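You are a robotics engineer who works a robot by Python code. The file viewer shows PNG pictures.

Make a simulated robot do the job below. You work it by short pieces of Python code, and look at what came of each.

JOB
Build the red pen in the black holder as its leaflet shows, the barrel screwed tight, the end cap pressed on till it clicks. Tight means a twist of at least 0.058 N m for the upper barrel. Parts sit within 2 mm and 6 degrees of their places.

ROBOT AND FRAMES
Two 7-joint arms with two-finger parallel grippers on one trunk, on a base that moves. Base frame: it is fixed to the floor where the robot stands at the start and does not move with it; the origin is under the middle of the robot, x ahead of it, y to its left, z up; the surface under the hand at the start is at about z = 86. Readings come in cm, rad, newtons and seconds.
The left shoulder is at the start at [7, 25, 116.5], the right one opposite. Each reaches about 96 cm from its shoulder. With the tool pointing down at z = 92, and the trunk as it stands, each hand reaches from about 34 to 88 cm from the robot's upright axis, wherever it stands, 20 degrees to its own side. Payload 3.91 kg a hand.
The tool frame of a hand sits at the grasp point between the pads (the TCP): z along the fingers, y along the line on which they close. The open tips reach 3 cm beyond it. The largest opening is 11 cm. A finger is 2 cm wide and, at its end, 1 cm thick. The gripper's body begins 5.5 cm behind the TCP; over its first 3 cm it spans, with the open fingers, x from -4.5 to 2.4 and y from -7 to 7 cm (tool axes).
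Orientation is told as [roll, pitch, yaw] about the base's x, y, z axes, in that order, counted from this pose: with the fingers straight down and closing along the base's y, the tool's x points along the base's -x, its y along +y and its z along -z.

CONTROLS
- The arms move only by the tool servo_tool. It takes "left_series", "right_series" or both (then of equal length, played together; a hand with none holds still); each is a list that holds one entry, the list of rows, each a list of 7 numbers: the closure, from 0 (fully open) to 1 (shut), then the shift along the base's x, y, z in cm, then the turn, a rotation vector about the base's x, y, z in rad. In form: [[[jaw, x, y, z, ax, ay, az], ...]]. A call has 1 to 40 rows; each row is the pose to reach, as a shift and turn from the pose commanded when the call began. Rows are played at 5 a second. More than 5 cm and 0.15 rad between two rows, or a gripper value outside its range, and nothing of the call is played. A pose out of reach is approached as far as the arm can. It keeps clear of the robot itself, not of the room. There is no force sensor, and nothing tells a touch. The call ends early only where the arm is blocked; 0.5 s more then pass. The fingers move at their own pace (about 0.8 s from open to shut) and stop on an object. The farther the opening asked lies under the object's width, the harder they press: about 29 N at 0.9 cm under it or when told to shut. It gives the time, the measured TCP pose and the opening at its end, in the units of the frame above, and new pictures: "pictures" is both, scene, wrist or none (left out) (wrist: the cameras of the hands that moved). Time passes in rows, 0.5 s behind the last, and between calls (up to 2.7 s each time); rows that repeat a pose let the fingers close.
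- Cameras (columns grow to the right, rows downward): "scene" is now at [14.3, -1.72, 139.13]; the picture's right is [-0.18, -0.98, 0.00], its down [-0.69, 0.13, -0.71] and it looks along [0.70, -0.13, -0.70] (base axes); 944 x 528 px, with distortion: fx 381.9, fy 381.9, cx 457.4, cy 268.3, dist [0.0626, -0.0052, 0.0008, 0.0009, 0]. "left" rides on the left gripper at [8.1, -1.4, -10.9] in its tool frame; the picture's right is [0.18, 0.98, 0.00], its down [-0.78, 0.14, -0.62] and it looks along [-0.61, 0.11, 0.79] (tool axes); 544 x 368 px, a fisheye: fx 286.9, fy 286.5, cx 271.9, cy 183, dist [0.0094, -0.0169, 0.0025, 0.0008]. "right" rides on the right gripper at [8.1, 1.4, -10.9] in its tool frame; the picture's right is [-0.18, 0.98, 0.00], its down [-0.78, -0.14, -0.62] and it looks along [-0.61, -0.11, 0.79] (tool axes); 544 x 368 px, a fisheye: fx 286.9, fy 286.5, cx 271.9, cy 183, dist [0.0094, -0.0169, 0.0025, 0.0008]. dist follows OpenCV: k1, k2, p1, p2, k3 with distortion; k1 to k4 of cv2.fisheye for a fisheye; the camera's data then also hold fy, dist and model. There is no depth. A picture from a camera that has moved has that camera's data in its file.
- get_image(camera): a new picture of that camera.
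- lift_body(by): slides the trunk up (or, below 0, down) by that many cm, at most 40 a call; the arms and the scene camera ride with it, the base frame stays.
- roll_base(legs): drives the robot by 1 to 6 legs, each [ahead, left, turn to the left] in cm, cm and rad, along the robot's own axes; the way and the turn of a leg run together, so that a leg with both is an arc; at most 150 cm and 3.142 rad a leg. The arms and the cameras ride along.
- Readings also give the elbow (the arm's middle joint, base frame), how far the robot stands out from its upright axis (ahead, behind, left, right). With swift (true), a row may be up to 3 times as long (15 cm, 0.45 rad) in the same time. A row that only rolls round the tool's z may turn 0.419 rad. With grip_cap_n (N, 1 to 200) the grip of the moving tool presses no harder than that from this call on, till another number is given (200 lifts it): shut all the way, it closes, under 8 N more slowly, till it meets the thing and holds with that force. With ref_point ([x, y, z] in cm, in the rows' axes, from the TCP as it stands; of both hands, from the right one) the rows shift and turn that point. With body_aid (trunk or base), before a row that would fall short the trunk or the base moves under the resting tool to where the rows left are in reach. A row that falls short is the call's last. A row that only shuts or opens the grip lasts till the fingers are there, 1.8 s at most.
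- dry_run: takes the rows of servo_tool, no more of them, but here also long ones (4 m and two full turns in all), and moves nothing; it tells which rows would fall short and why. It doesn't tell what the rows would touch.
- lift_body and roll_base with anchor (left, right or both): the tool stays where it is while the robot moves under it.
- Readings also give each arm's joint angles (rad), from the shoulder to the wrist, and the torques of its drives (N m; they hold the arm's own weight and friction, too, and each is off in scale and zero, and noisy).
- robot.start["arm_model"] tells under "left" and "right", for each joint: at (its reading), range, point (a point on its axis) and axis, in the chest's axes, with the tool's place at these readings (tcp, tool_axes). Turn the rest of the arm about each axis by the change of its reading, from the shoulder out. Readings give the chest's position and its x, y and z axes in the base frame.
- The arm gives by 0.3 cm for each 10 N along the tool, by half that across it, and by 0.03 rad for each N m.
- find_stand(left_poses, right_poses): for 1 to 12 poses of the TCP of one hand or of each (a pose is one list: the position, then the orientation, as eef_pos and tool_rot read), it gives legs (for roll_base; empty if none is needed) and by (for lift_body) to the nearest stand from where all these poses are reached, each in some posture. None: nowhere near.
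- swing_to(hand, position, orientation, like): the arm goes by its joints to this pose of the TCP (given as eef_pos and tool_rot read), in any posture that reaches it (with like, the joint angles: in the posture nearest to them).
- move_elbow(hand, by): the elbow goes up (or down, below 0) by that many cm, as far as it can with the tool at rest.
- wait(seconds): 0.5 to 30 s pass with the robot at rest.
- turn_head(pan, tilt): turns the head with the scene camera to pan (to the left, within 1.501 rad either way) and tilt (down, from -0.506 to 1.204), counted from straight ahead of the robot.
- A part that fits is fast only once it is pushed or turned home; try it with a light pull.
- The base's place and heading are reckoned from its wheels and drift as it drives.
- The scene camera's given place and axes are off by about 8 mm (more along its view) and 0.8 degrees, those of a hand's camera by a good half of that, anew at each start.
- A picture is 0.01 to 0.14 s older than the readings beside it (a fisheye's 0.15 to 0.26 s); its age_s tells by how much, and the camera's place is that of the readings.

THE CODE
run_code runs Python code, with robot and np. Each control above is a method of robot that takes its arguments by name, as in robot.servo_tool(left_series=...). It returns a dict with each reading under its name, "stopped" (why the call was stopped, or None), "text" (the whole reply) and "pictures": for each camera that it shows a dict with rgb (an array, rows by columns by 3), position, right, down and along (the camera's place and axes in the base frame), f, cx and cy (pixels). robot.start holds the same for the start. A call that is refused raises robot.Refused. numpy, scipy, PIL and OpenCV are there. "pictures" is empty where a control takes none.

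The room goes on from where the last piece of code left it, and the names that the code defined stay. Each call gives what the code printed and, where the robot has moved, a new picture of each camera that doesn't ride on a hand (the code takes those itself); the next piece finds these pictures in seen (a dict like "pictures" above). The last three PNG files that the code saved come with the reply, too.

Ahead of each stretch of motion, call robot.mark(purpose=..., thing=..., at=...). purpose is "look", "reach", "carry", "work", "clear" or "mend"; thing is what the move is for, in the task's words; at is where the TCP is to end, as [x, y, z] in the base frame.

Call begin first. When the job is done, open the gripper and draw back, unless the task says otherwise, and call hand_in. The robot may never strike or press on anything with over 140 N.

Request:
begin()

```text
The code runs in /workdir/runs/start0.
t: 0.0
left_eef_pos: [63.56, 13.3, 114.24]
left_tool_rot: [0.001, 0.002, 0.002]
left_gripper_width: 10.99
left_joint angles: [1.58, 0.449, -1.131, 1.475, 1.531, -2.012, 1.018]
left_joint torques: [25.11, 1.27, 9.68, -0.74, -0.25, 0.11, -0.09]
left_elbow: [43.89, 40.87, 117.88]
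right_eef_pos: [41.42, -28.26, 113.02]
right_tool_rot: [0.001, 0.002, 0.0]
right_gripper_width: 10.99
right_joint angles: [1.491, 1.049, -0.969, 2.231, -1.26, 2.009, -1.902]
right_joint torques: [15.38, 1.26, 6.93, -1.39, -0.03, 0.05, 0.03]
right_elbow: [28.44, -58.87, 115.82]
trunk travel left (down, up): [-60.0, 34.0]
robot x, y, heading: [0.44, 0.08, 0.003]
stands out: [69.1, 29.0, 49.2, 67.0]
chest position: [0.34, -0.17, 116.38]
chest axes: [[1.0, 0.0, -0.0039], [0.0, 1.0, 0.0007], [0.0039, -0.0007, 1.0]]
head pan, tilt: [-0.182, 0.778]
at 0 s; pictures: scene
```

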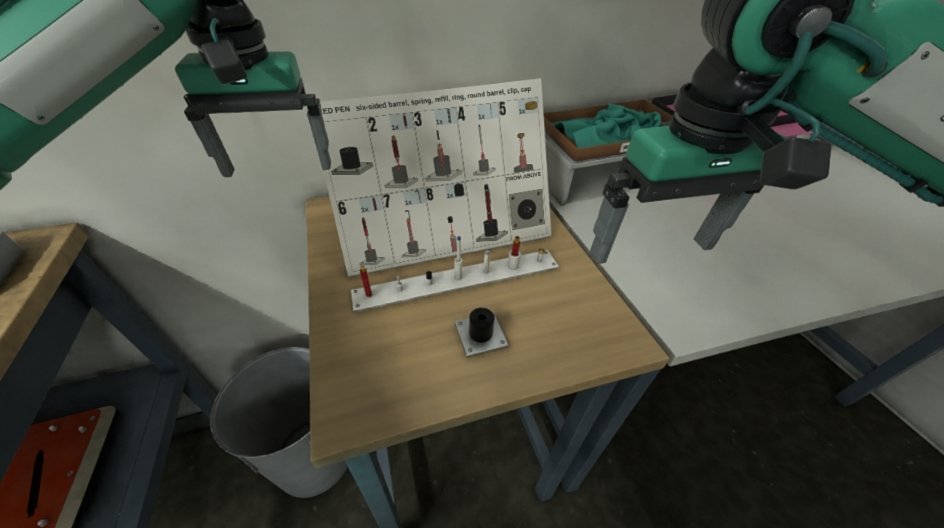

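```python
from PIL import Image
import cv2, json
print(robot.start.keys())
print(robot.start['text'] if 'text' in robot.start else '')
s=robot.get_image(camera='scene')
print(s.keys())
p=s['pictures']['scene']
print({k:v for k,v in p.items() if k!='rgb'})
def save(rgb,name,box=None,sc=1):
    im=Image.fromarray(np.asarray(rgb).astype(np.uint8))
    if box: im=im.crop(box)
    if sc!=1: im=im.resize((int(im.width*sc),int(im.height*sc)),Image.BICUBIC)
    im.save(name)
save(p['rgb'],'a.png',(310,70,570,320),5)
l=robot.get_image(camera='left')['pictures']['left']; r=robot.get_image(camera='right')['pictures']['right']
save(l['rgb'],'l.png',None,2);save(r['rgb'],'r.png',None,2)
print({k:v for k,v in l.items() if k!='rgb'})
print({k:v for k,v in r.items() if k!='rgb'})
print(robot.start['arm_model'])
```

```text
dict_keys(['stopped', 'text', 't', 'left_eef_pos', 'left_tool_rot', 'left_gripper_width', 'left_joint angles', 'left_joint torques', 'left_elbow', 'right_eef_pos', 'right_tool_rot', 'right_gripper_width', 'right_joint angles', 'right_joint torques', 'right_elbow', 'trunk travel left (down, up)', 'robot x, y, heading', 'stands out', 'chest position', 'chest axes', 'head pan, tilt', 'pictures', 'arm_model'])
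t: 0.0
left_eef_pos: [63.56, 13.3, 114.24]
left_tool_rot: [0.001, 0.002, 0.002]
left_gripper_width: 10.99
left_joint angles: [1.58, 0.449, -1.131, 1.475, 1.531, -2.012, 1.018]
left_joint torques: [25.11, 1.27, 9.68, -0.74, -0.25, 0.11, -0.09]
left_elbow: [43.89, 40.87, 117.88]
right_eef_pos: [41.42, -28.26, 113.02]
right_tool_rot: [0.001, 0.002, 0.0]
right_gripper_width: 10.99
right_joint angles: [1.491, 1.049, -0.969, 2.231, -1.26, 2.009, -1.902]
right_joint torques: [15.38, 1.26, 6.93, -1.39, -0.03, 0.05, 0.03]
right_elbow: [28.44, -58.87, 115.82]
trunk travel left (down, up): [-60.0, 34.0]
robot x, y, heading: [0.44, 0.08, 0.003]
stands out: [69.1, 29.0, 49.2, 67.0]
chest position: [0.34, -0.17, 116.38]
chest axes: [[1.0, 0.0, -0.0039], [0.0, 1.0, 0.0007], [0.0039, -0.0007, 1.0]]
head pan, tilt: [-0.182, 0.778]
dict_keys(['stopped', 'text', 'taken', 'pictures'])
{'position': array([ 14.3 ,  -1.72, 139.13]), 'right': array([-0.1813, -0.9834,  0.    ]), 'down': array([-0.6933,  0.1278, -0.7092]), 'along': array([ 0.6975, -0.1286, -0.705 ]), 'f': 381.9, 'cx': 457.4, 'cy': 268.3, 'fy': 381.9, 'dist': array([ 0.0626, -0.0052,  0.0008,  0.0009,  0.    ]), 'model': 'radial', 'age_s': 0.042}
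{'position': array([ 55.53,  11.85, 125.17]), 'right': array([-0.1791,  0.9838,  0.0015]), 'down': array([0.7766, 0.1405, 0.6141]), 'along': array([ 0.604 ,  0.1112, -0.7891]), 'f': 286.9, 'cx': 271.9, 'cy': 183.0, 'fy': 286.5, 'dist': array([ 0.0094, -0.0169,  0.0025,  0.0008]), 'model': 'fisheye', 'age_s': 0.205}
{'position': array([ 33.44, -26.71, 123.94]), 'right': array([ 1.770e-01,  9.842e-01, -8.000e-04]), 'down': array([ 0.7764, -0.1392,  0.6146]), 'along': array([ 0.6048, -0.1094, -0.7888]), 'f': 286.9, 'cx': 271.9, 'cy': 183.0, 'fy': 286.5, 'dist': array([ 0.0094, -0.0169,  0.0025,  0.0008]), 'model': 'fisheye', 'age_s': 0.218}
{'left': {'at': [1.58022, 0.44925, -1.13062, 1.47393, 1.53118, -2.01254, 1.01823], 'range': [[-1.15192, 2.96706], [-0.40143, 2.56563], [-2.56563, 2.56563], [0.03491, 2.51327], [-2.86234, 2.86234], [-2.00713, 2.00713], [-3.00197, 3.00197]], 'point': [[6.54, 17.53, 0.05], [6.54, 25.09, 0.04], [17.35, 30.3, 0.18], [43.35, 40.83, 1.37], [50.66, 32.75, 6.41], [62.54, 13.41, 17.26], [62.58, 13.41, 11.76]], 'axis': [[0.0, -1.0, 0.0007], [-0.0133, 0.0007, 0.9999], [-0.9007, -0.4343, -0.0117], [0.1971, -0.3845, -0.9018], [-0.4724, 0.7688, -0.4311], [-0.8506, -0.5258, -0.0055], [-0.0068, 0.0005, 1.0]], 'slides': [False, False, False, False, False, False, False], 'tcp': [62.67, 13.4, -1.74], 'tool_axes': [[-1.0, -0.001, -0.0068], [-0.001, 1.0, -0.0005], [0.0068, -0.0005, -1.0]]}, 'right': {'at': [1.49034, 1.04912, -0.96796, 2.23071, -1.25978, 2.00975, -1.90311], 'range': [[-1.15192, 2.96706], [-0.40143, 2.56563], [-2.56563, 2.56563], [0.03491, 2.51327], [-2.86234, 2.86234], [-2.00713, 2.00713], [-3.00197, 3.00197]], 'point': [[6.54, -17.35, 0.07], [6.54, -24.91, 0.08], [12.51, -35.32, -0.37], [27.93, -58.77, -0.4], [33.1, -49.5, 5.21], [40.45, -27.96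, 15.94], [40.49, -27.97, 10.44]], 'axis': [[0.0, -1.0, 0.0007], [-0.0765, -0.0007, -0.9971], [0.4968, -0.8671, -0.0375], [-0.4271, -0.2819, 0.8591], [0.2923, 0.8561, 0.4262], [-0.9453, 0.3261, -0.0068], [0.0068, -0.0009, -1.0]], 'slides': [False, False, False, False, False, False, False], 'tcp': [40.58, -27.98, -3.06], 'tool_axes': [[-1.0, -0.0001, -0.0068], [-0.0001, 1.0, -0.0009], [0.0068, -0.0009, -1.0]]}}
at 0 s; pictures: a.png, l.png, r.png
```

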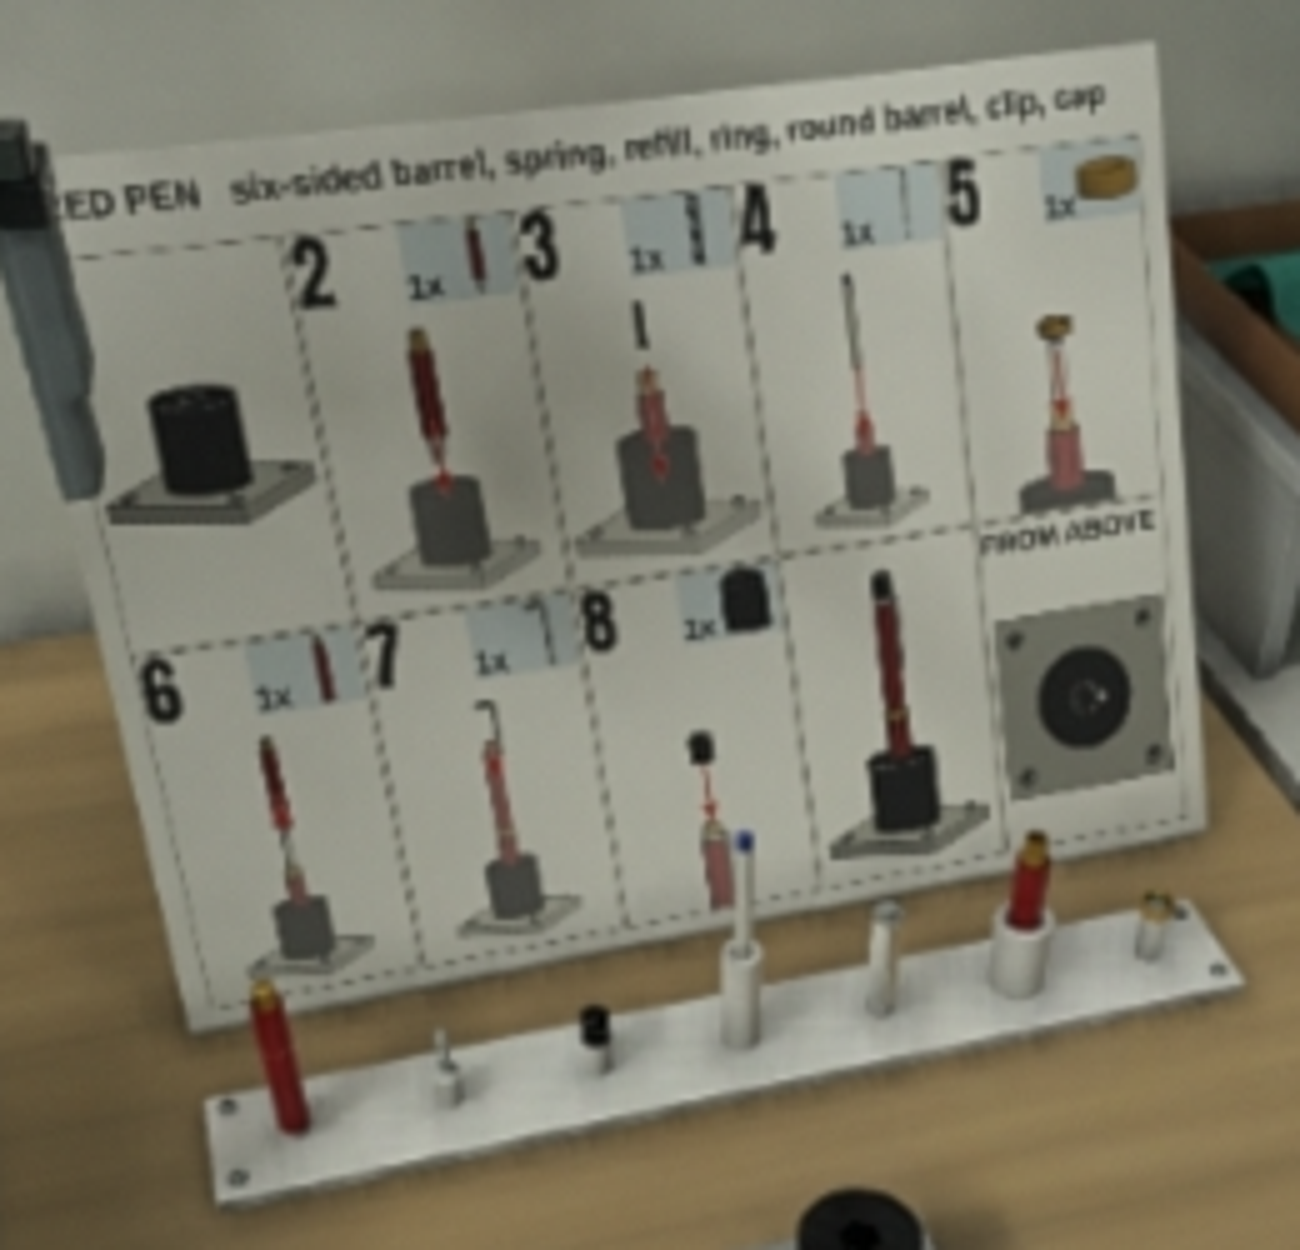

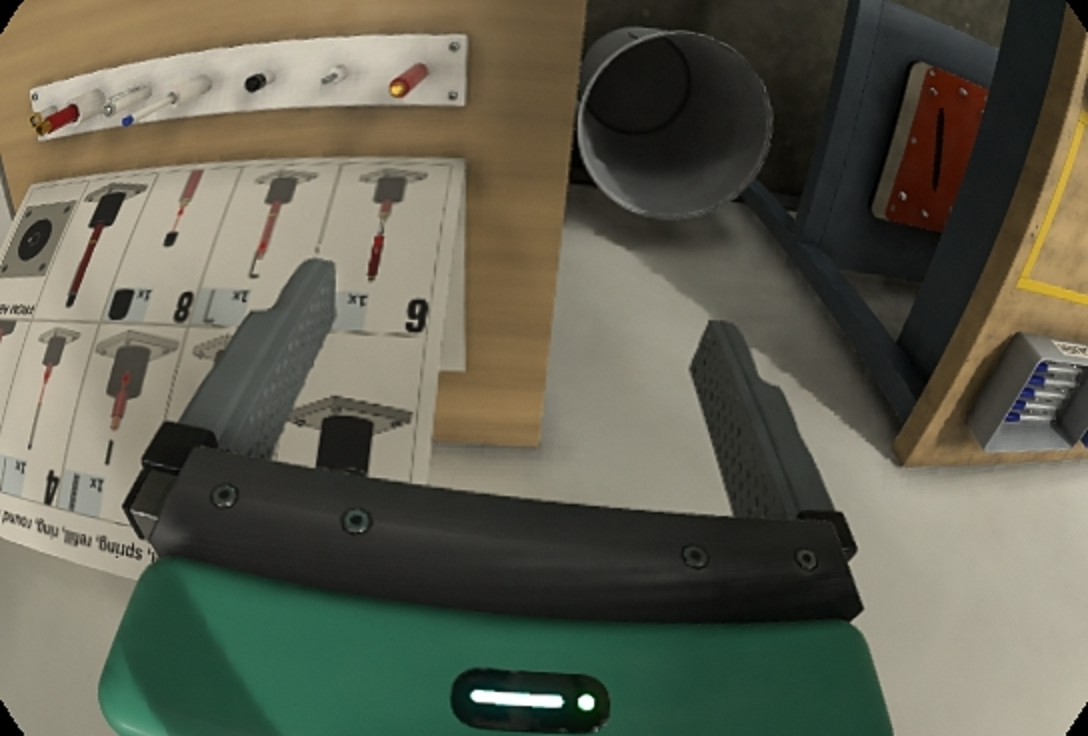

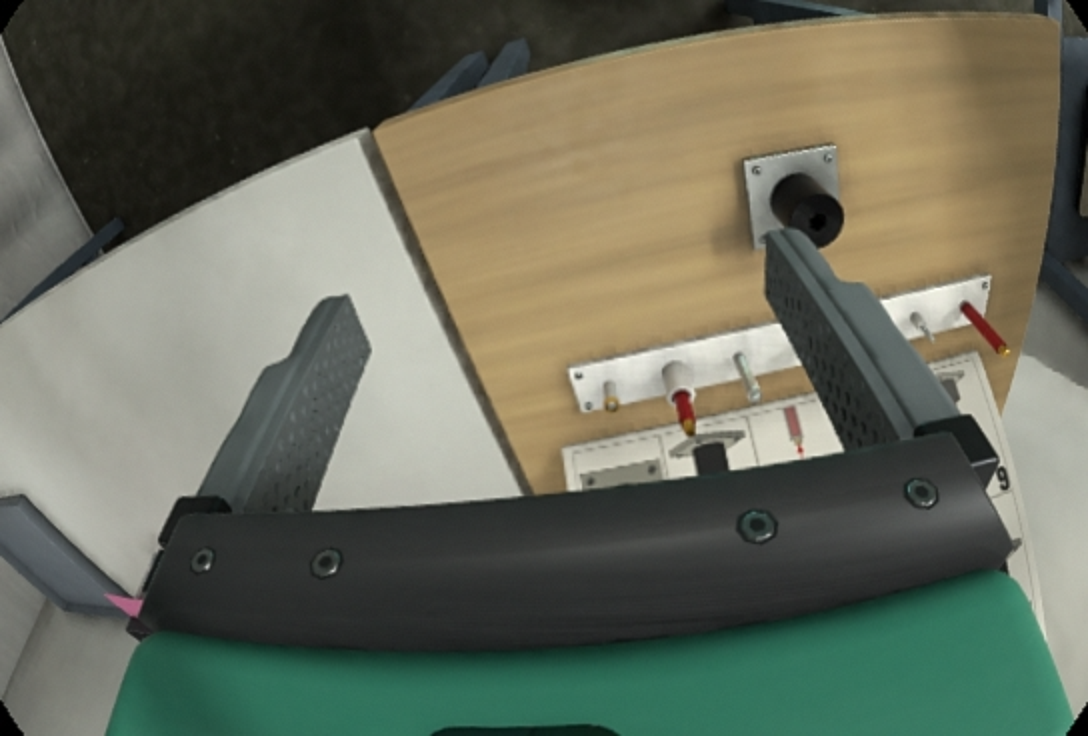

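```python
from scipy.spatial.transform import Rotation as Rot
from scipy.optimize import least_squares
def Kof(p): return np.array([[p['f'],0,p['cx']],[0,p['fy'],p['cy']],[0,0,1.]])
def Rof(p): return np.stack([p['right'],p['down'],p['along']],1).astype(float)
def ray(p,uv):
    uv=np.array(uv,float).reshape(-1,1,2)
    if p['model']=='fisheye': n=cv2.fisheye.undistortPoints(uv,Kof(p),np.array(p['dist'],float))
    else: n=cv2.undistortPoints(uv,Kof(p),np.array(p['dist'],float))
    n=n.reshape(-1,2); d=np.c_[n,np.ones(len(n))]@Rof(p).T
    d/=np.linalg.norm(d,axis=1)[:,None]
    return d[0] if len(d)==1 else d
def proj(p,X):
    X=np.array(X,float).reshape(-1,3); c=(X-p['position'])@Rof(p)
    if p['model']=='fisheye':
        r=np.hypot(c[:,0],c[:,1]); th=np.arctan2(r,c[:,2]); k=p['dist']
        td=th*(1+k[0]*th**2+k[1]*th**4+k[2]*th**6+k[3]*th**8)
        s=td/np.maximum(r,1e-9)
        uv=np.c_[p['f']*c[:,0]*s+p['cx'],p['fy']*c[:,1]*s+p['cy']]
    else:
        uv=cv2.projectPoints(c,np.zeros(3),np.zeros(3),Kof(p),np.array(p['dist'],float))[0].reshape(-1,2)
    return uv[0] if len(uv)==1 else uv
def onz(p,uv,z):
    d=ray(p,uv); return p['position']+d*(z-p['position'][2])/d[2]
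def tri(obs):
    A=np.zeros((3,3));b=np.zeros(3)
    for p,uv in obs:
        d=ray(p,uv);M=np.eye(3)-np.outer(d,d);A+=M;b+=M@p['position']
    X=np.linalg.solve(A,b)
    return X,[np.round(proj(p,X)-uv,1) for p,uv in obs]
def zoom(p,name,box,sc,grid=10,pts=None):
    from PIL import ImageDraw
    rgb=p['rgb'] if isinstance(p,dict) else p
    im=Image.fromarray(np.asarray(rgb).astype(np.uint8)).crop(box); im=im.resize((im.width*sc,im.height*sc),Image.BICUBIC)
    d=ImageDraw.Draw(im)
    if grid:
        for u in range(-(-box[0]//grid)*grid,box[2],grid):
            x=(u-box[0]+.5)*sc; d.line([(x,0),(x,8)],fill=(0,255,255)); d.text((x+2,8),str(u),fill=(0,255,255))
        for v in range(-(-box[1]//grid)*grid,box[3],grid):
            y=(v-box[1]+.5)*sc; d.line([(0,y),(8,y)],fill=(0,255,255)); d.text((10,y-5),str(v),fill=(0,255,255))
    if pts is not None:
        for u,v in np.array(pts).reshape(-1,2):
            x=(u-box[0]+.5)*sc;y=(v-box[1]+.5)*sc; d.ellipse([x-1.5,y-1.5,x+1.5,y+1.5],fill=(0,255,0))
    if name: im.save(name)
    return im
S0,L0,R0=p,l,r
zoom(S0,'a.png',(340,225,570,365),6)
zoom(L0,'l.png',(5,5,245,85),6)
zoom(R0,'r.png',(275,60,515,230),6)
```

```text
at 0 s; pictures: a.png, l.png, r.png
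```

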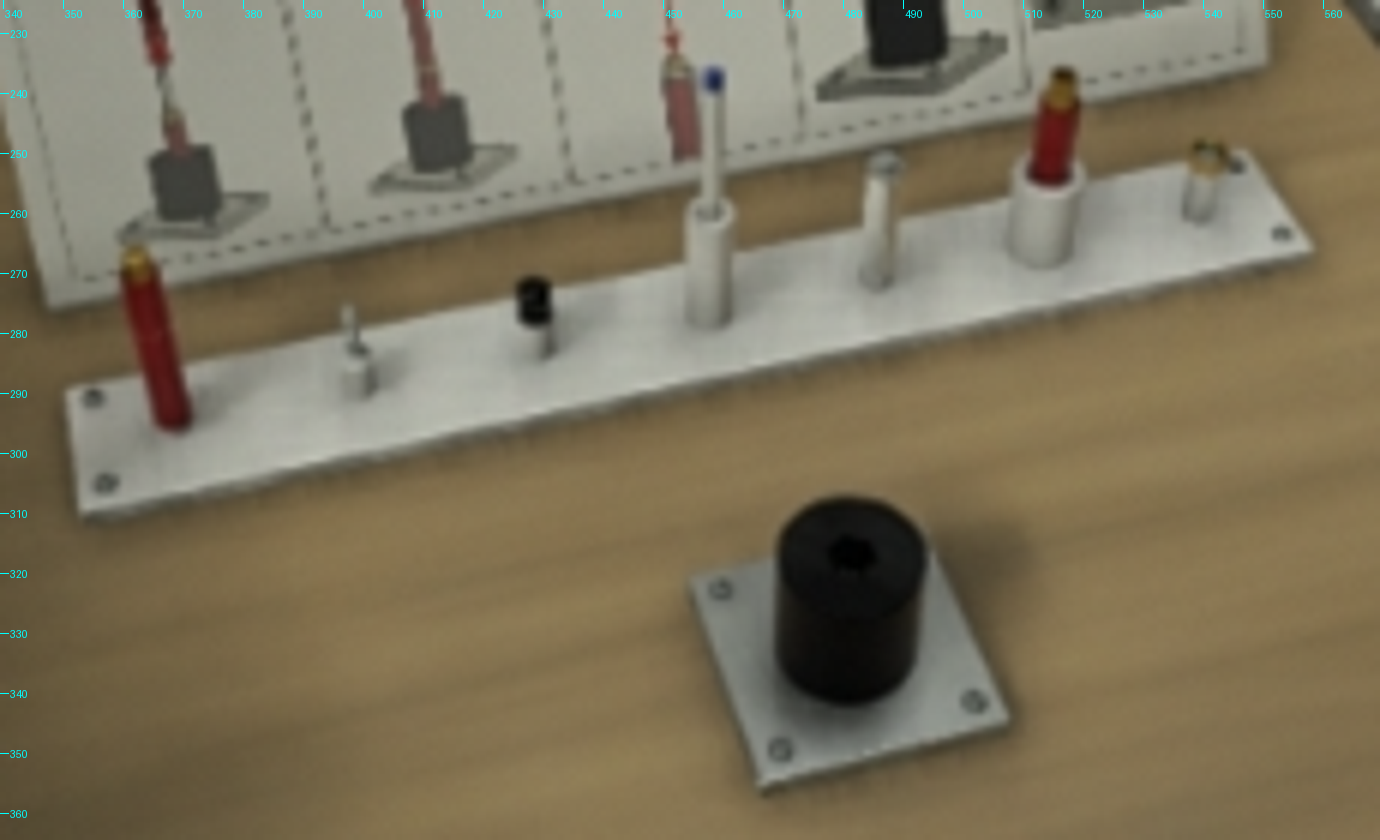

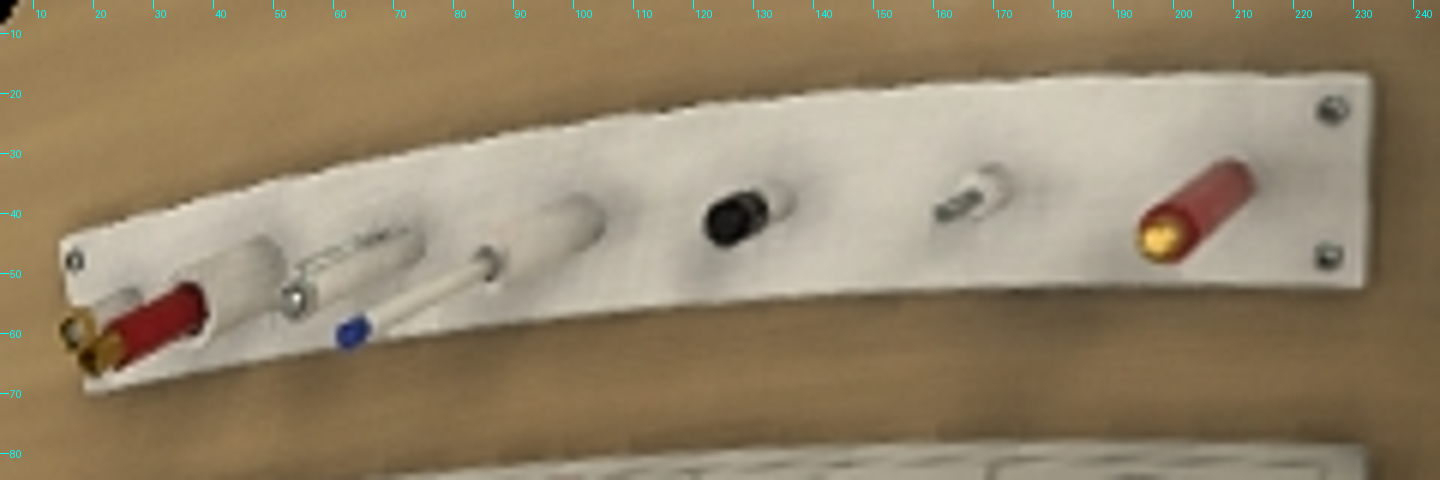

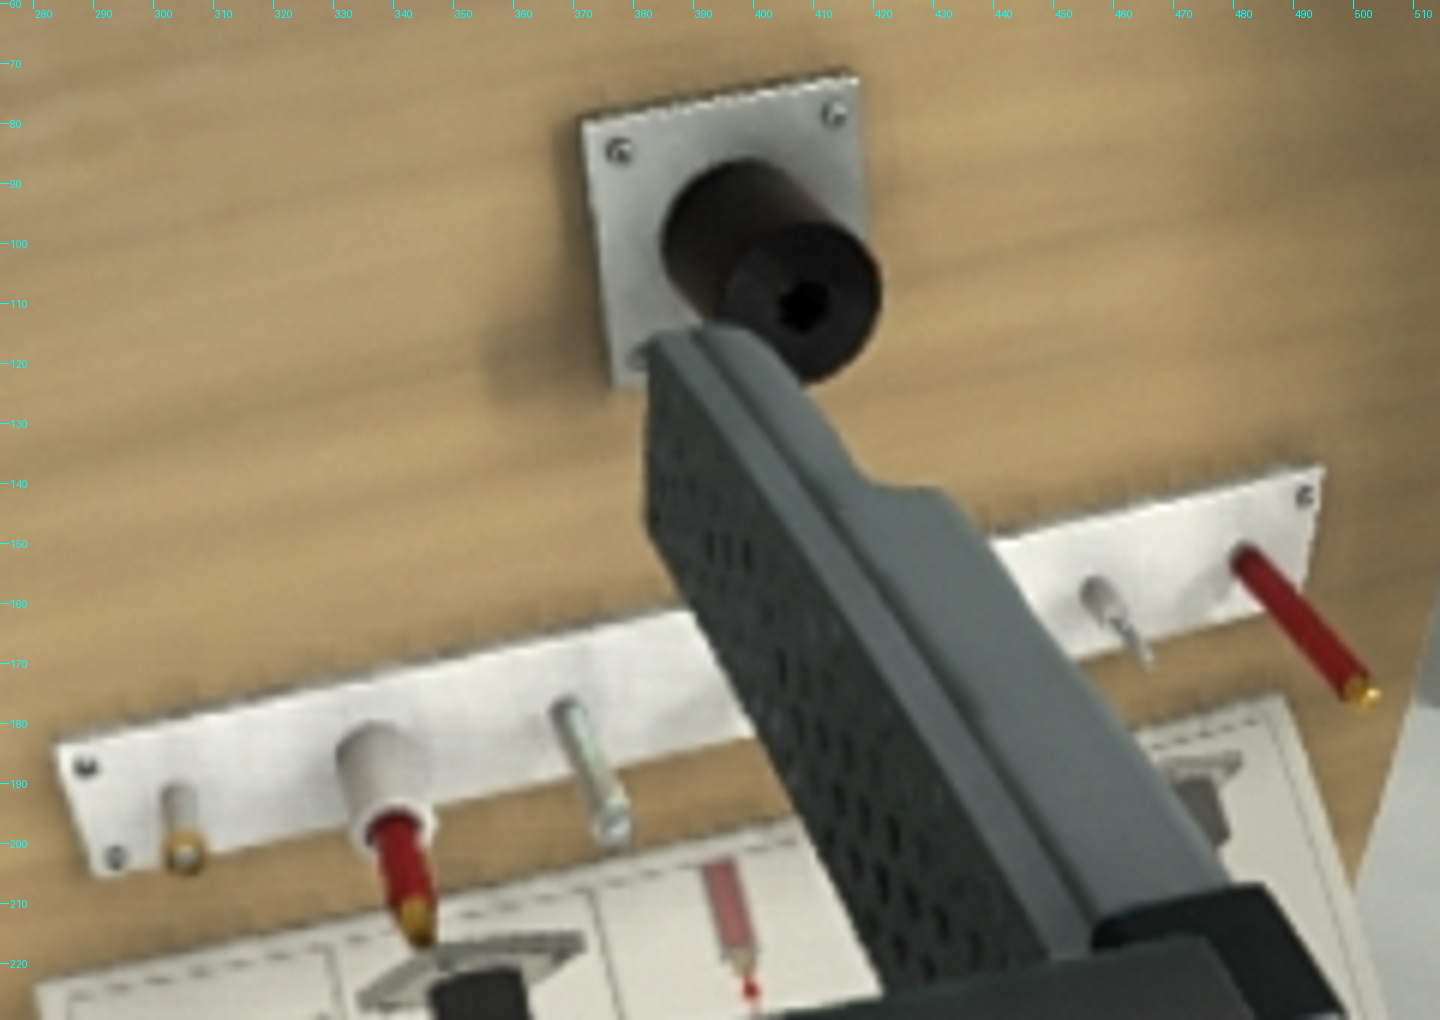

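```python
def Z(box,sc):
    return lambda x,y:(box[0]+x/sc-.5,box[1]+y/sc-.5)
zs=Z((340,225),6);zl=Z((5,5),6);zr=Z((275,60),6)
P={}
P['rNL']=[(S0,zs(106,483)),(L0,zl(1332,110)),(R0,zr(1305,495))]
P['rFL']=[(S0,zs(94,398)),(L0,zl(1328,256))]
P['rNR']=[(S0,zs(1282,234)),(L0,zl(74,260)),(R0,zr(86,766))]
P['rFR']=[(S0,zs(1235,164)),(R0,zr(116,857))]
P['hNL']=[(S0,zs(781,749)),(R0,zr(834,113))]
P['hNR']=[(S0,zs(974,701)),(R0,zr(619,151))]
P['hole']=[(S0,zs(852,552)),(R0,zr(803,305))]
P['ubtop']=[(S0,zs(136,258)),(L0,zl(1160,238)),(R0,zr(1367,696))]
P['sprtop']=[(S0,zs(348,308)),(L0,zl(942,212)),(R0,zr(1150,660))]
P['captop']=[(S0,zs(533,288)),(L0,zl(726,224))]
P['reftop']=[(S0,zs(714,74)),(L0,zl(348,334))]
P['cliptop']=[(S0,zs(885,162)),(L0,zl(294,298)),(R0,zr(615,828))]
P['lbtop']=[(S0,zs(1063,76)),(L0,zl(92,360)),(R0,zr(422,938))]
P['ringtop']=[(S0,zs(1208,153)),(L0,zl(74,330)),(R0,zr(184,854))]
for k,o in P.items():
    X,e=tri(o);print(k,np.round(X,2),e)
zoom(S0,'a.png',(315,75,555,190),6,0)
zoom(S0,'b.png',(325,165,555,280),6,0)
zoom(np.rot90(L0['rgb'],2),'l.png',(304,70,544,295),6,0)
```

```text
rNL [59.31  7.53 88.19] [array([ 0.1, -1.3]), array([ 4.8, -5.7]), array([-2.4,  3.3])]
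rFL [63.31  7.68 87.49] [array([ 2.1, -1.2]), array([ 3.1, -0.9])]
rNR [ 63.45 -29.51  87.33] [array([-0.8,  0.2]), array([ 1.2, -2.5]), array([-1.3,  3. ])]
rFR [ 65.62 -28.74  88.39] [array([0.3, 0.9]), array([0.4, 1.1])]
hNL [46.35 -9.6  88.66] [array([0.4, 0.6]), array([0.4, 0.7])]
hNR [ 46.92 -14.88  88.58] [array([0.4, 0.7]), array([0.5, 0.8])]
hole [ 49.28 -11.99  92.5 ] [array([0.4, 0.8]), array([0.5, 1. ])]
ubtop [61.18  5.59 95.08] [array([-0.5, -1.2]), array([ 4.2, -6.1]), array([-2.3,  3.2])]
sprtop [61.8   0.21 91.42] [array([-0.5, -0.9]), array([ 3.3, -5.1]), array([-2.1,  3.1])]
captop [63.07 -5.54 89.96] [array([ 1., -1.]), array([ 1.7, -1. ])]
reftop [ 63.74 -11.08  96.84] [array([ 0.3, -0.5]), array([ 0.6, -0.5])]
cliptop [ 63.72 -16.09  92.47] [array([-1.1,  0.2]), array([ 1.2, -3.1]), array([-1.6,  3.1])]
lbtop [ 64.46 -21.58  94.42] [array([-1.4,  0.1]), array([ 0.7, -2.5]), array([-1.7,  2.4])]
ringtop [ 64.92 -27.14  89.84] [array([-0.8,  0.6]), array([ 1. , -2.3]), array([-1.2,  3.1])]
at 0 s; pictures: a.png, b.png, l.png
```

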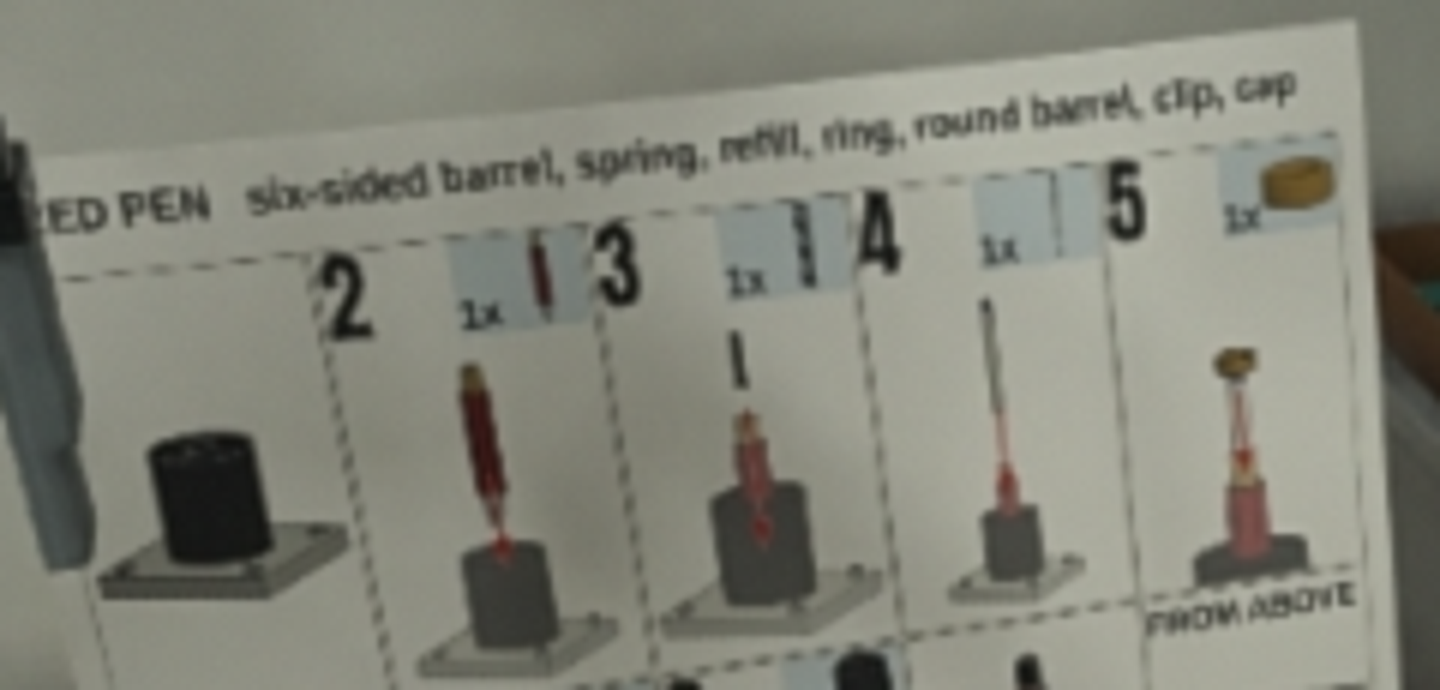

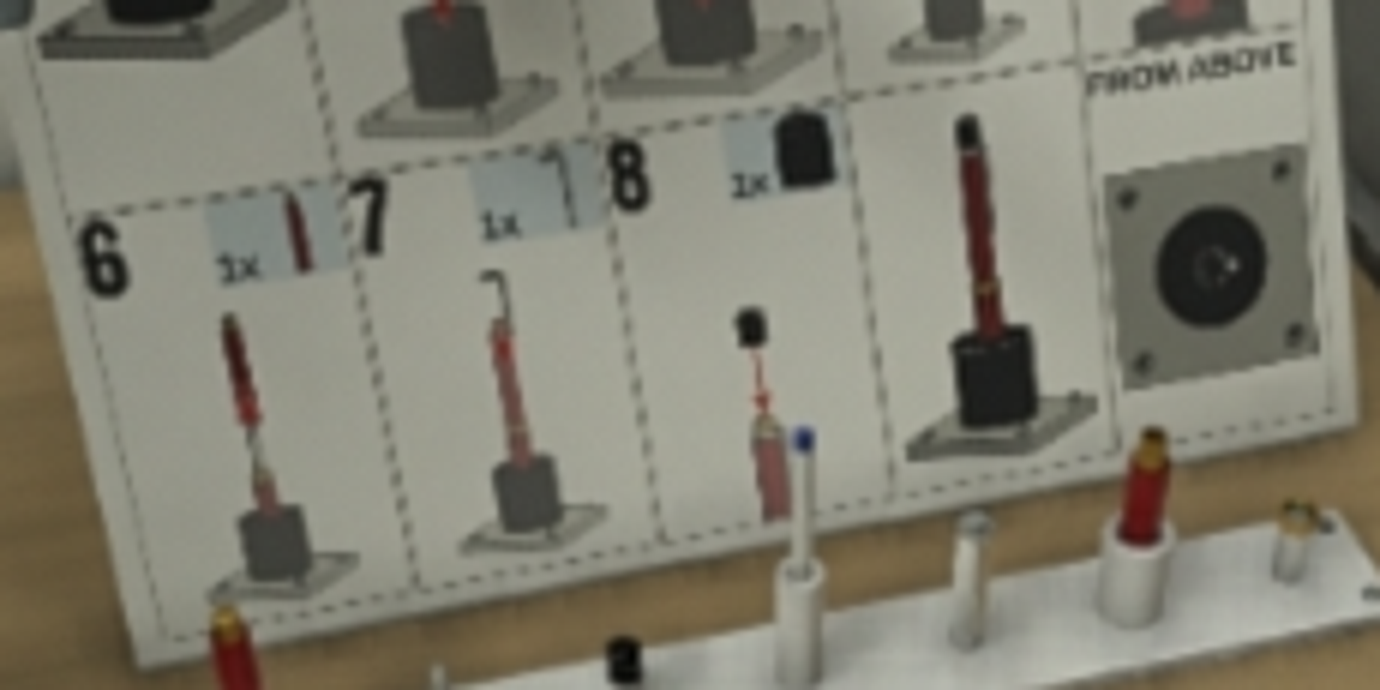

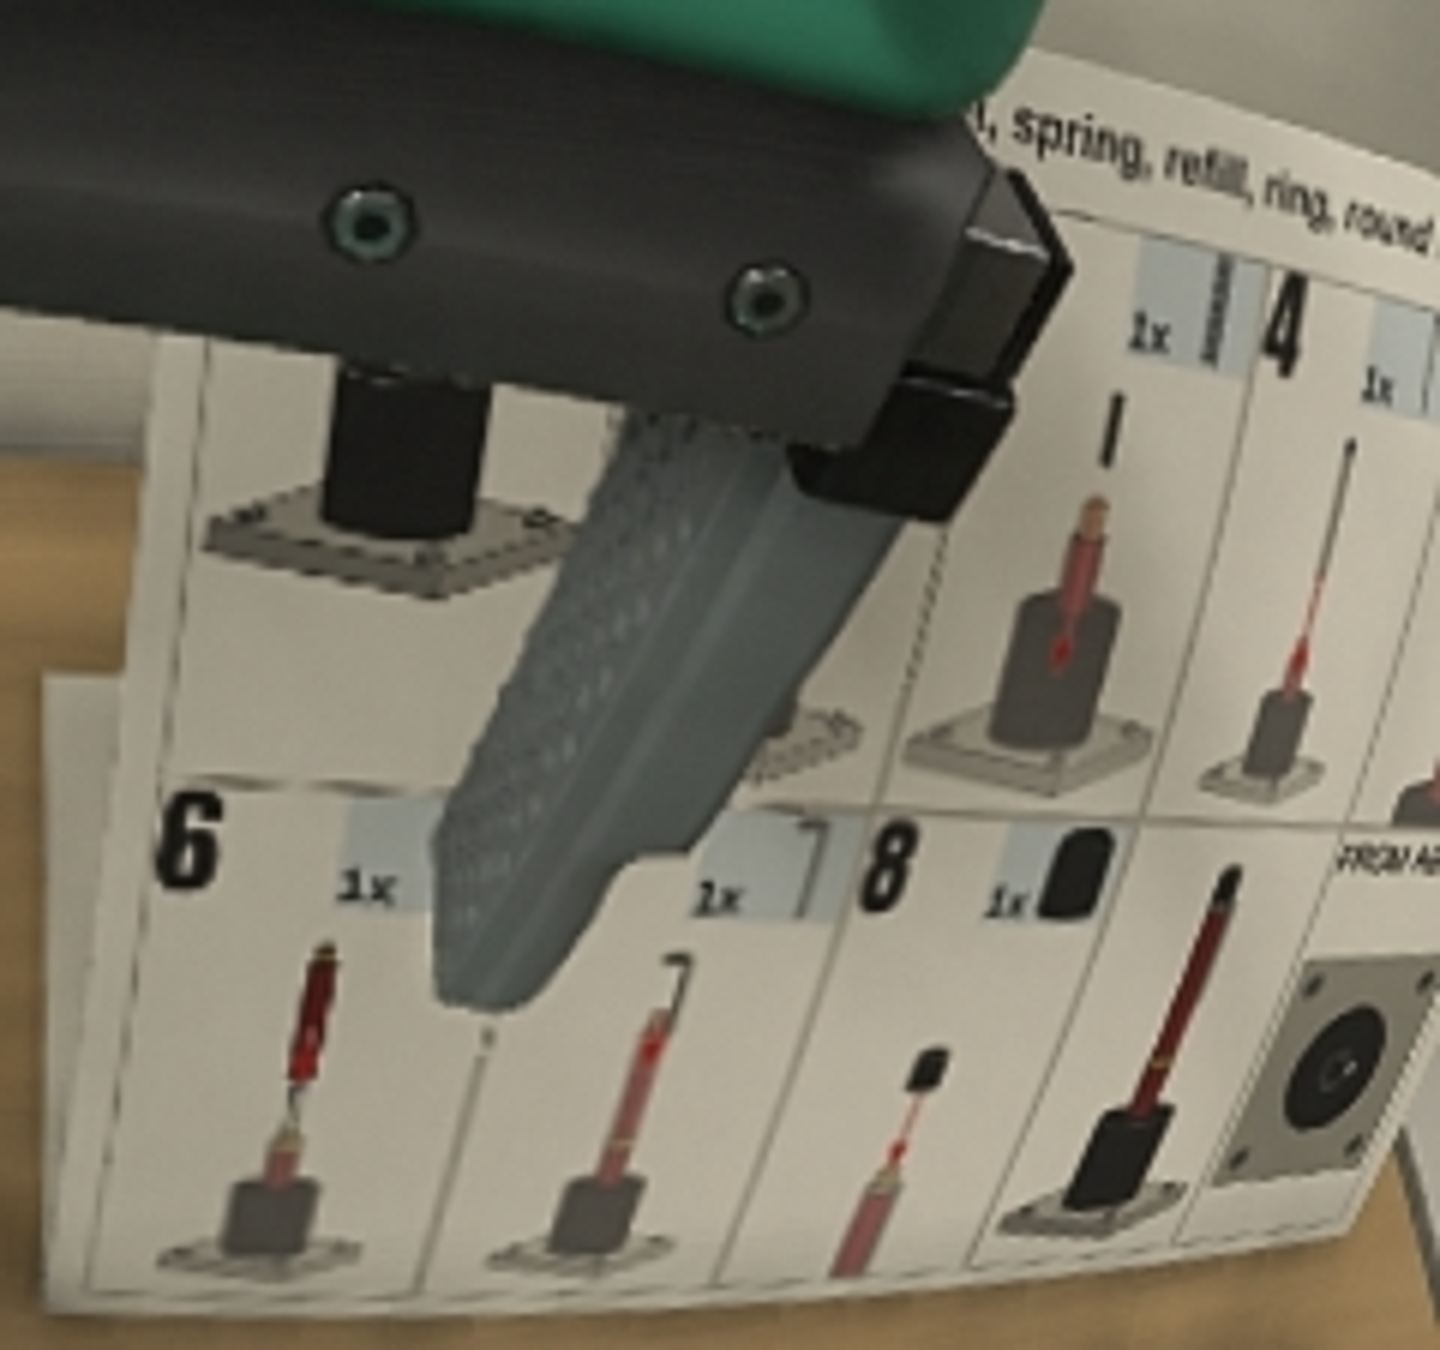

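```python
RB=np.diag([-1.,1,-1])
def Rtool(rpy): return Rot.from_euler('xyz',rpy).as_matrix()@RB
def rpy_of(R): return Rot.from_matrix(R@RB.T).as_euler('xyz')
st=robot.start
CMD={h:[np.array(st[h+'_eef_pos'],float),Rtool(st[h+'_tool_rot']),0.0] for h in('left','right')}
LAST=dict(st)
def jaw(w): return float(np.clip(1-w/11.0,0,1))
def mkrows(h,wps,v=3.0,w=0.12,n=None,hold=0):
    """wps: list of (pos,R or rpy or None,jaw or None); smooth path through them"""
    p0,R0_,j0=CMD[h]
    Ps=[p0];Rs=[R0_];Js=[j0]
    for pos,R,j in wps:
        Ps.append(np.array(pos,float) if pos is not None else Ps[-1])
        Rs.append(Rs[-1] if R is None else (Rtool(R) if np.size(R)==3 else np.array(R)))
        Js.append(Js[-1] if j is None else j)
    seg=[max(np.linalg.norm(Ps[i+1]-Ps[i])/v,Rot.from_matrix(Rs[i+1]@Rs[i].T).magnitude()/w,1e-3) for i in range(len(wps))]
    T=np.r_[0,np.cumsum(seg)]
    if n is None: n=int(np.ceil(T[-1]*1.3))+1
    n=max(n,1)
    u=np.arange(1,n+1)/n
    s=(0.5*u+0.5*(3*u**2-2*u**3))*T[-1]
    rows=[]
    for t in s:
        i=min(np.searchsorted(T,t,side='right')-1,len(wps)-1);a=(t-T[i])/seg[i]
        pos=Ps[i]+a*(Ps[i+1]-Ps[i]);R=Rot.from_rotvec(a*Rot.from_matrix(Rs[i+1]@Rs[i].T).as_rotvec()).as_matrix()@Rs[i]
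        rows.append([float(np.clip(Js[i]+a*(Js[i+1]-Js[i]),0,1))]+list(map(float,pos-p0))+list(map(float,Rot.from_matrix(R@R0_.T).as_rotvec())))
    rows+= [rows[-1]]*hold
    return rows,[Ps[-1],Rs[-1],Js[-1]]
def rep(r,h):
    print(h,'pos',r[h+'_eef_pos'],'rot',r[h+'_tool_rot'],'w',r[h+'_gripper_width'],'| cmd',np.round(CMD[h][0],2),np.round(rpy_of(CMD[h][1]),3),'stopped',r['stopped'],'t',r['t'])
    print('   q',r[h+'_joint angles'],'tau',r[h+'_joint torques'],'elbow',r[h+'_elbow'],'chest',r['chest position'])
def go(h,wps,v=3.0,w=0.12,n=None,hold=0,**kw):
    global LAST
    rows,end=mkrows(h,wps,v,w,n,hold)
    r=robot.servo_tool(**{h+'_series':[rows]},**kw)
    CMD[h]=end;LAST=r;rep(r,h)
    if r['stopped']: print(r['text'])
    return r
V={}
def snap(name,cam='right'):
    g=robot.get_image(camera=cam)['pictures'][cam]
    g=dict(g);g['cam']=cam
    if cam!='scene':
        g['tp']=np.array(LAST[cam+'_eef_pos'],float);g['tR']=Rtool(LAST[cam+'_tool_rot']);g['w']=LAST[cam+'_gripper_width']
    g['rp']=np.array(LAST['right_eef_pos'],float);g['rR']=Rtool(LAST['right_tool_rot'])
    V[name]=g
    return g
snap('r0');snap('l0','left');snap('s0','scene')
# leaflet corners
print('leaflet BL',tri([(S0,zs(50,308)),(L0,(232.5,79))]))
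print('leaflet BR',tri([(S0,zs(1268,66)),(R0,zr(36,985))]))
robot.mark(purpose='reach',thing='six-sided barrel',at=[64.5,-21.6,95.5])
r=go('right',[([51,-24,105.5],[0,0,0.06],jaw(7))])
g=snap('r1');print(g['position'],g['right'],g['along'])
save(g['rgb'],'r.png',None,2)
```

```text
leaflet BL (array([67.69872755,  9.10029624, 87.19758181]), [array([ 2. , -1.2]), array([ 3. , -0.9])])
leaflet BR (array([ 70.77809798, -31.83257625,  87.85974356]), [array([0.2, 0.7]), array([0.2, 0.8])])
right pos [50.99, -23.81, 105.57] rot [0.003, 0.003, 0.06] w 7.02 | cmd [ 51.  -24.  105.5] [0.   0.   0.06] stopped None t 2.6
   q [1.585, 0.915, -1.36, 2.026, -1.466, 1.766, -2.08] tau [19.79, -1.05, 8.75, -0.01, 0.02, 0.14, 0.07] elbow [32.79, -55.57, 117.4] chest [0.36, -0.06, 116.54]
[ 42.84 -22.71 116.55] [1.183e-01 9.930e-01 3.000e-04] [ 0.6098 -0.0724 -0.7892]
at 3 s; pictures: scene, r.png
```

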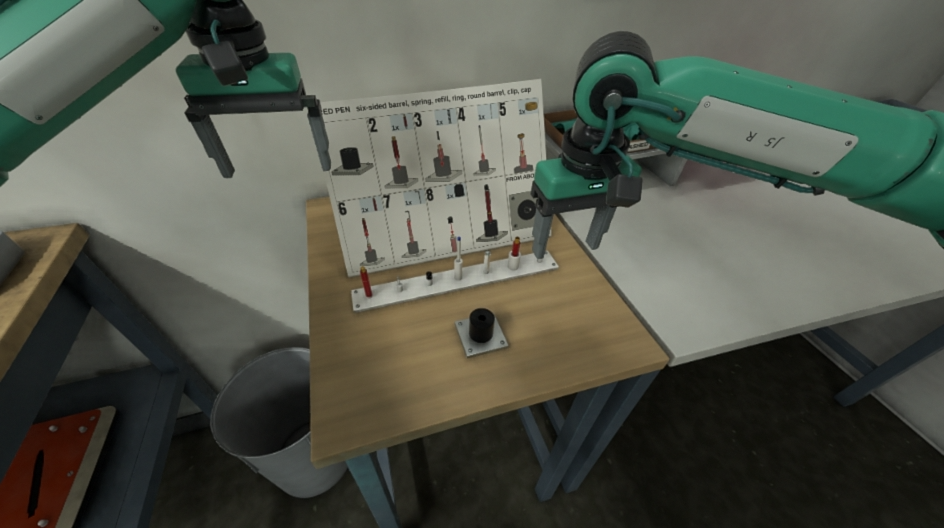

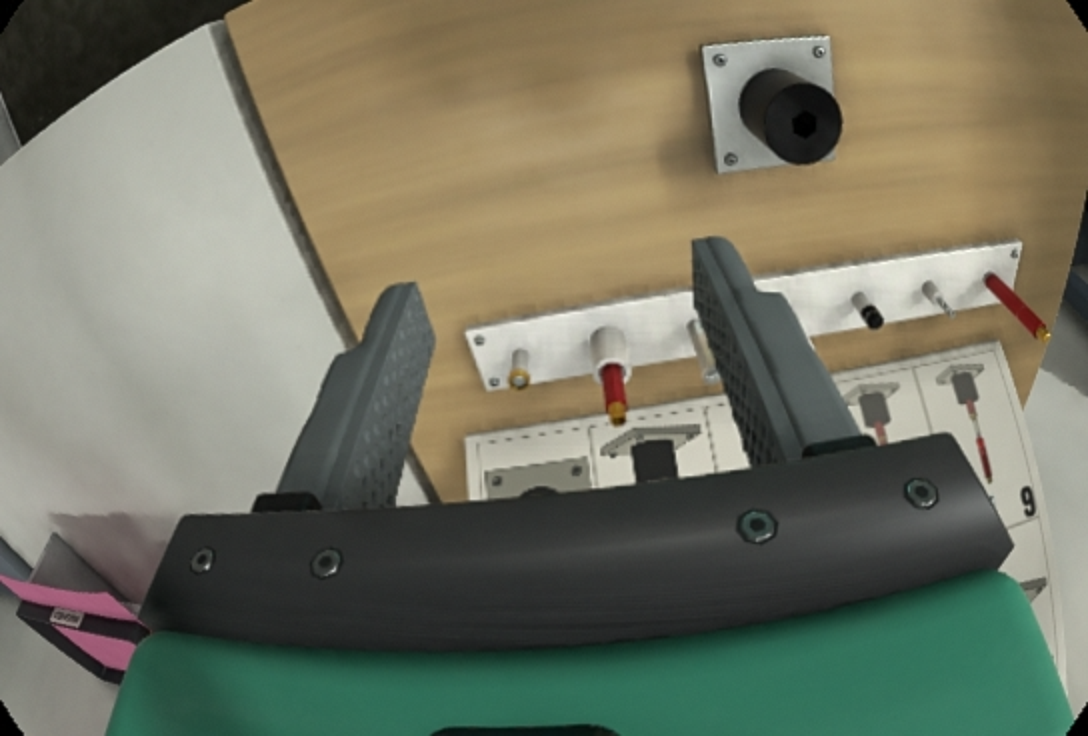

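```python
zoom(V['r1'],'a.png',(345,12,430,92),12,10)
r=go('right',[([58,-22.4,101.5],[0,0,0.10],jaw(4.5))])
g=snap('r2');print(g['position'],g['right'],g['along'])
save(g['rgb'],'r.png',None,2)
```

```text
right pos [57.91, -22.27, 101.43] rot [-0.003, -0.002, 0.097] w 4.54 | cmd [ 58.  -22.4 101.5] [0.  0.  0.1] stopped None t 4.0
   q [1.524, 0.799, -1.4, 1.817, -1.576, 1.71, -2.225] tau [22.2, 1.08, 8.89, 1.04, -0.1, -0.03, 0.05] elbow [36.28, -52.55, 115.58] chest [0.54, -0.11, 116.5]
[ 49.69 -21.49 112.35] [ 8.190e-02  9.967e-01 -9.000e-04] [ 0.6153 -0.0513 -0.7866]
at 4 s; pictures: scene, a.png, r.png
```

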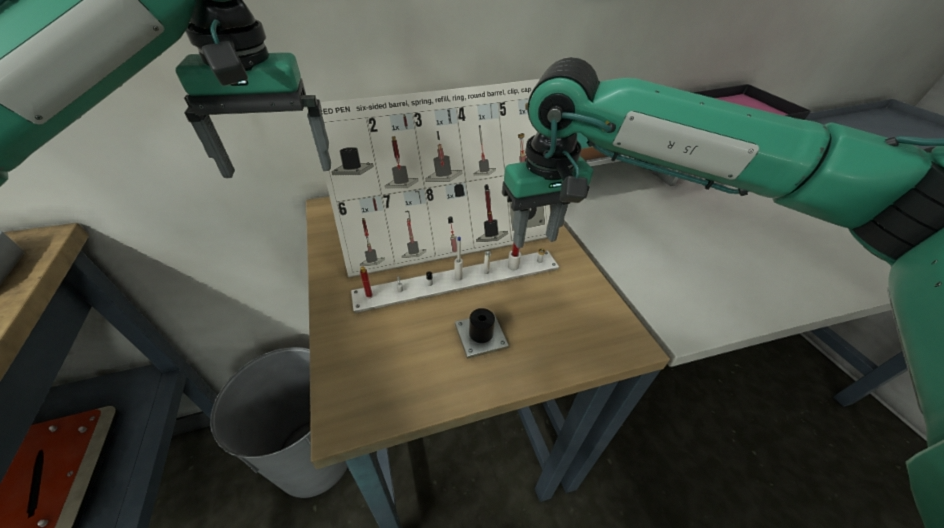

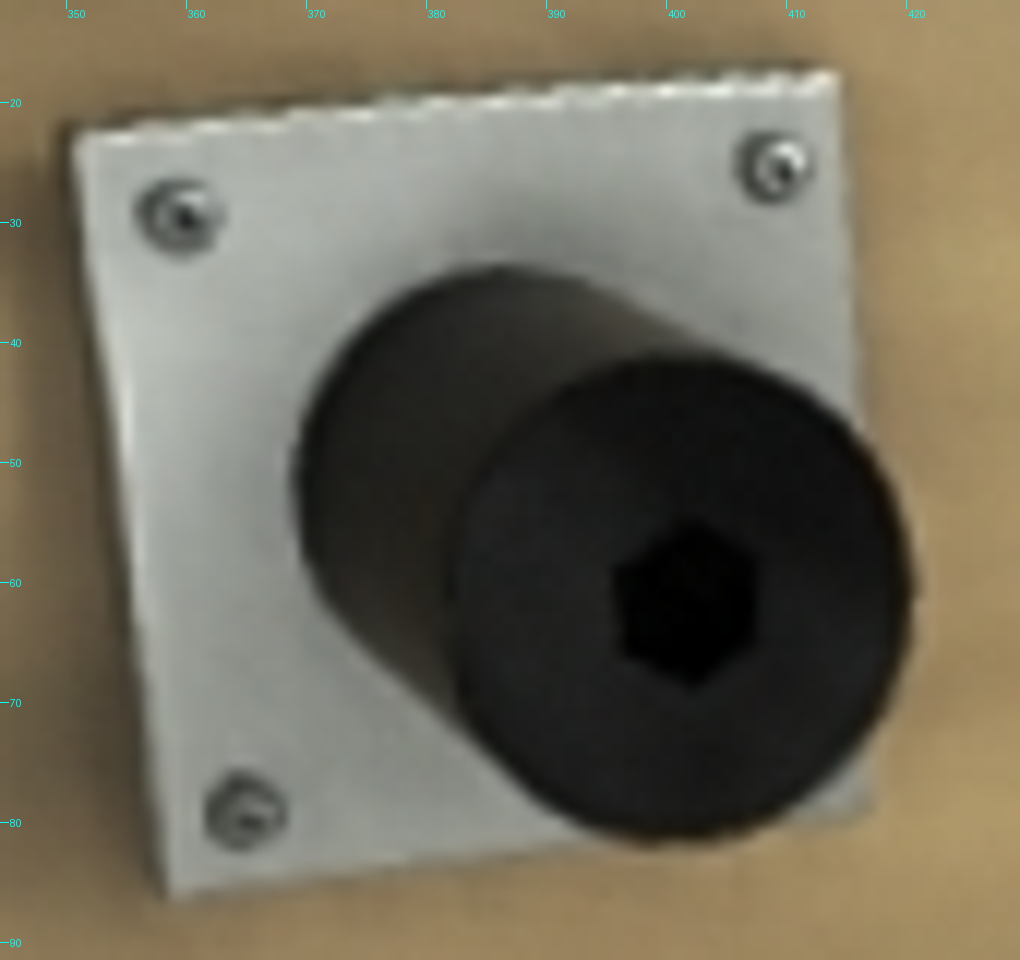

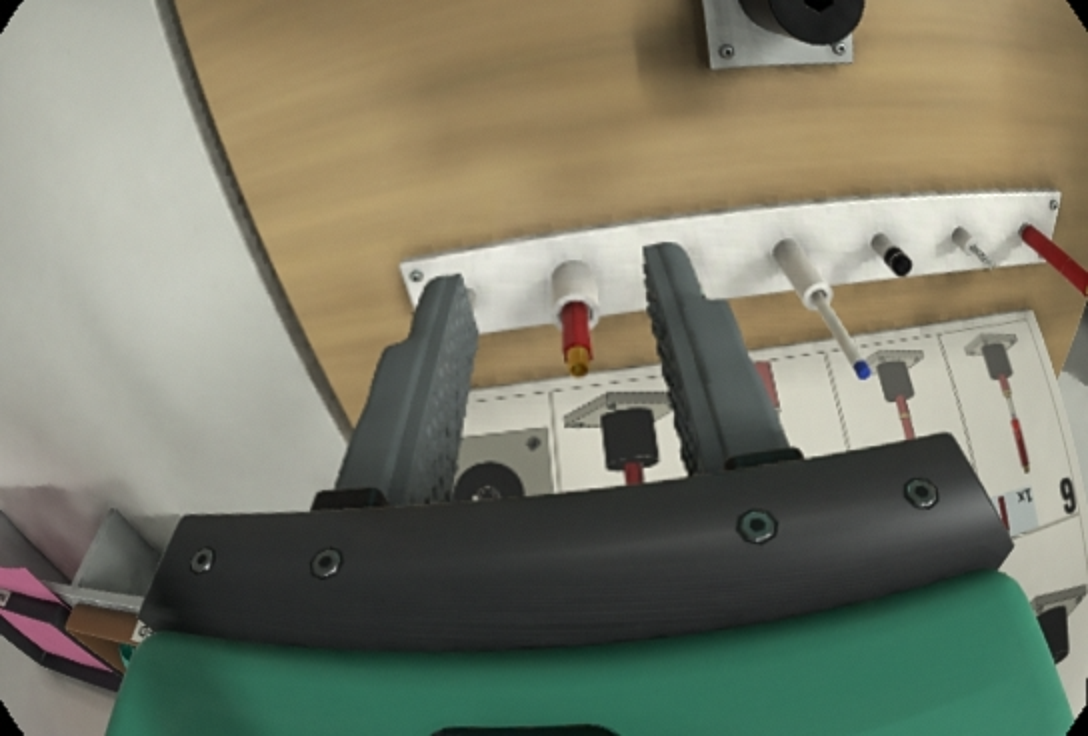

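```python
zoom(V['r1'],'a.png',(225,110,380,220),9,10)
zoom(V['r2'],'b.png',(190,110,365,200),8,10)
zoom(V['r2'],'c.png',(375,85,544,200),8,10)
```

```text
at 4 s; pictures: a.png, b.png, c.png
```

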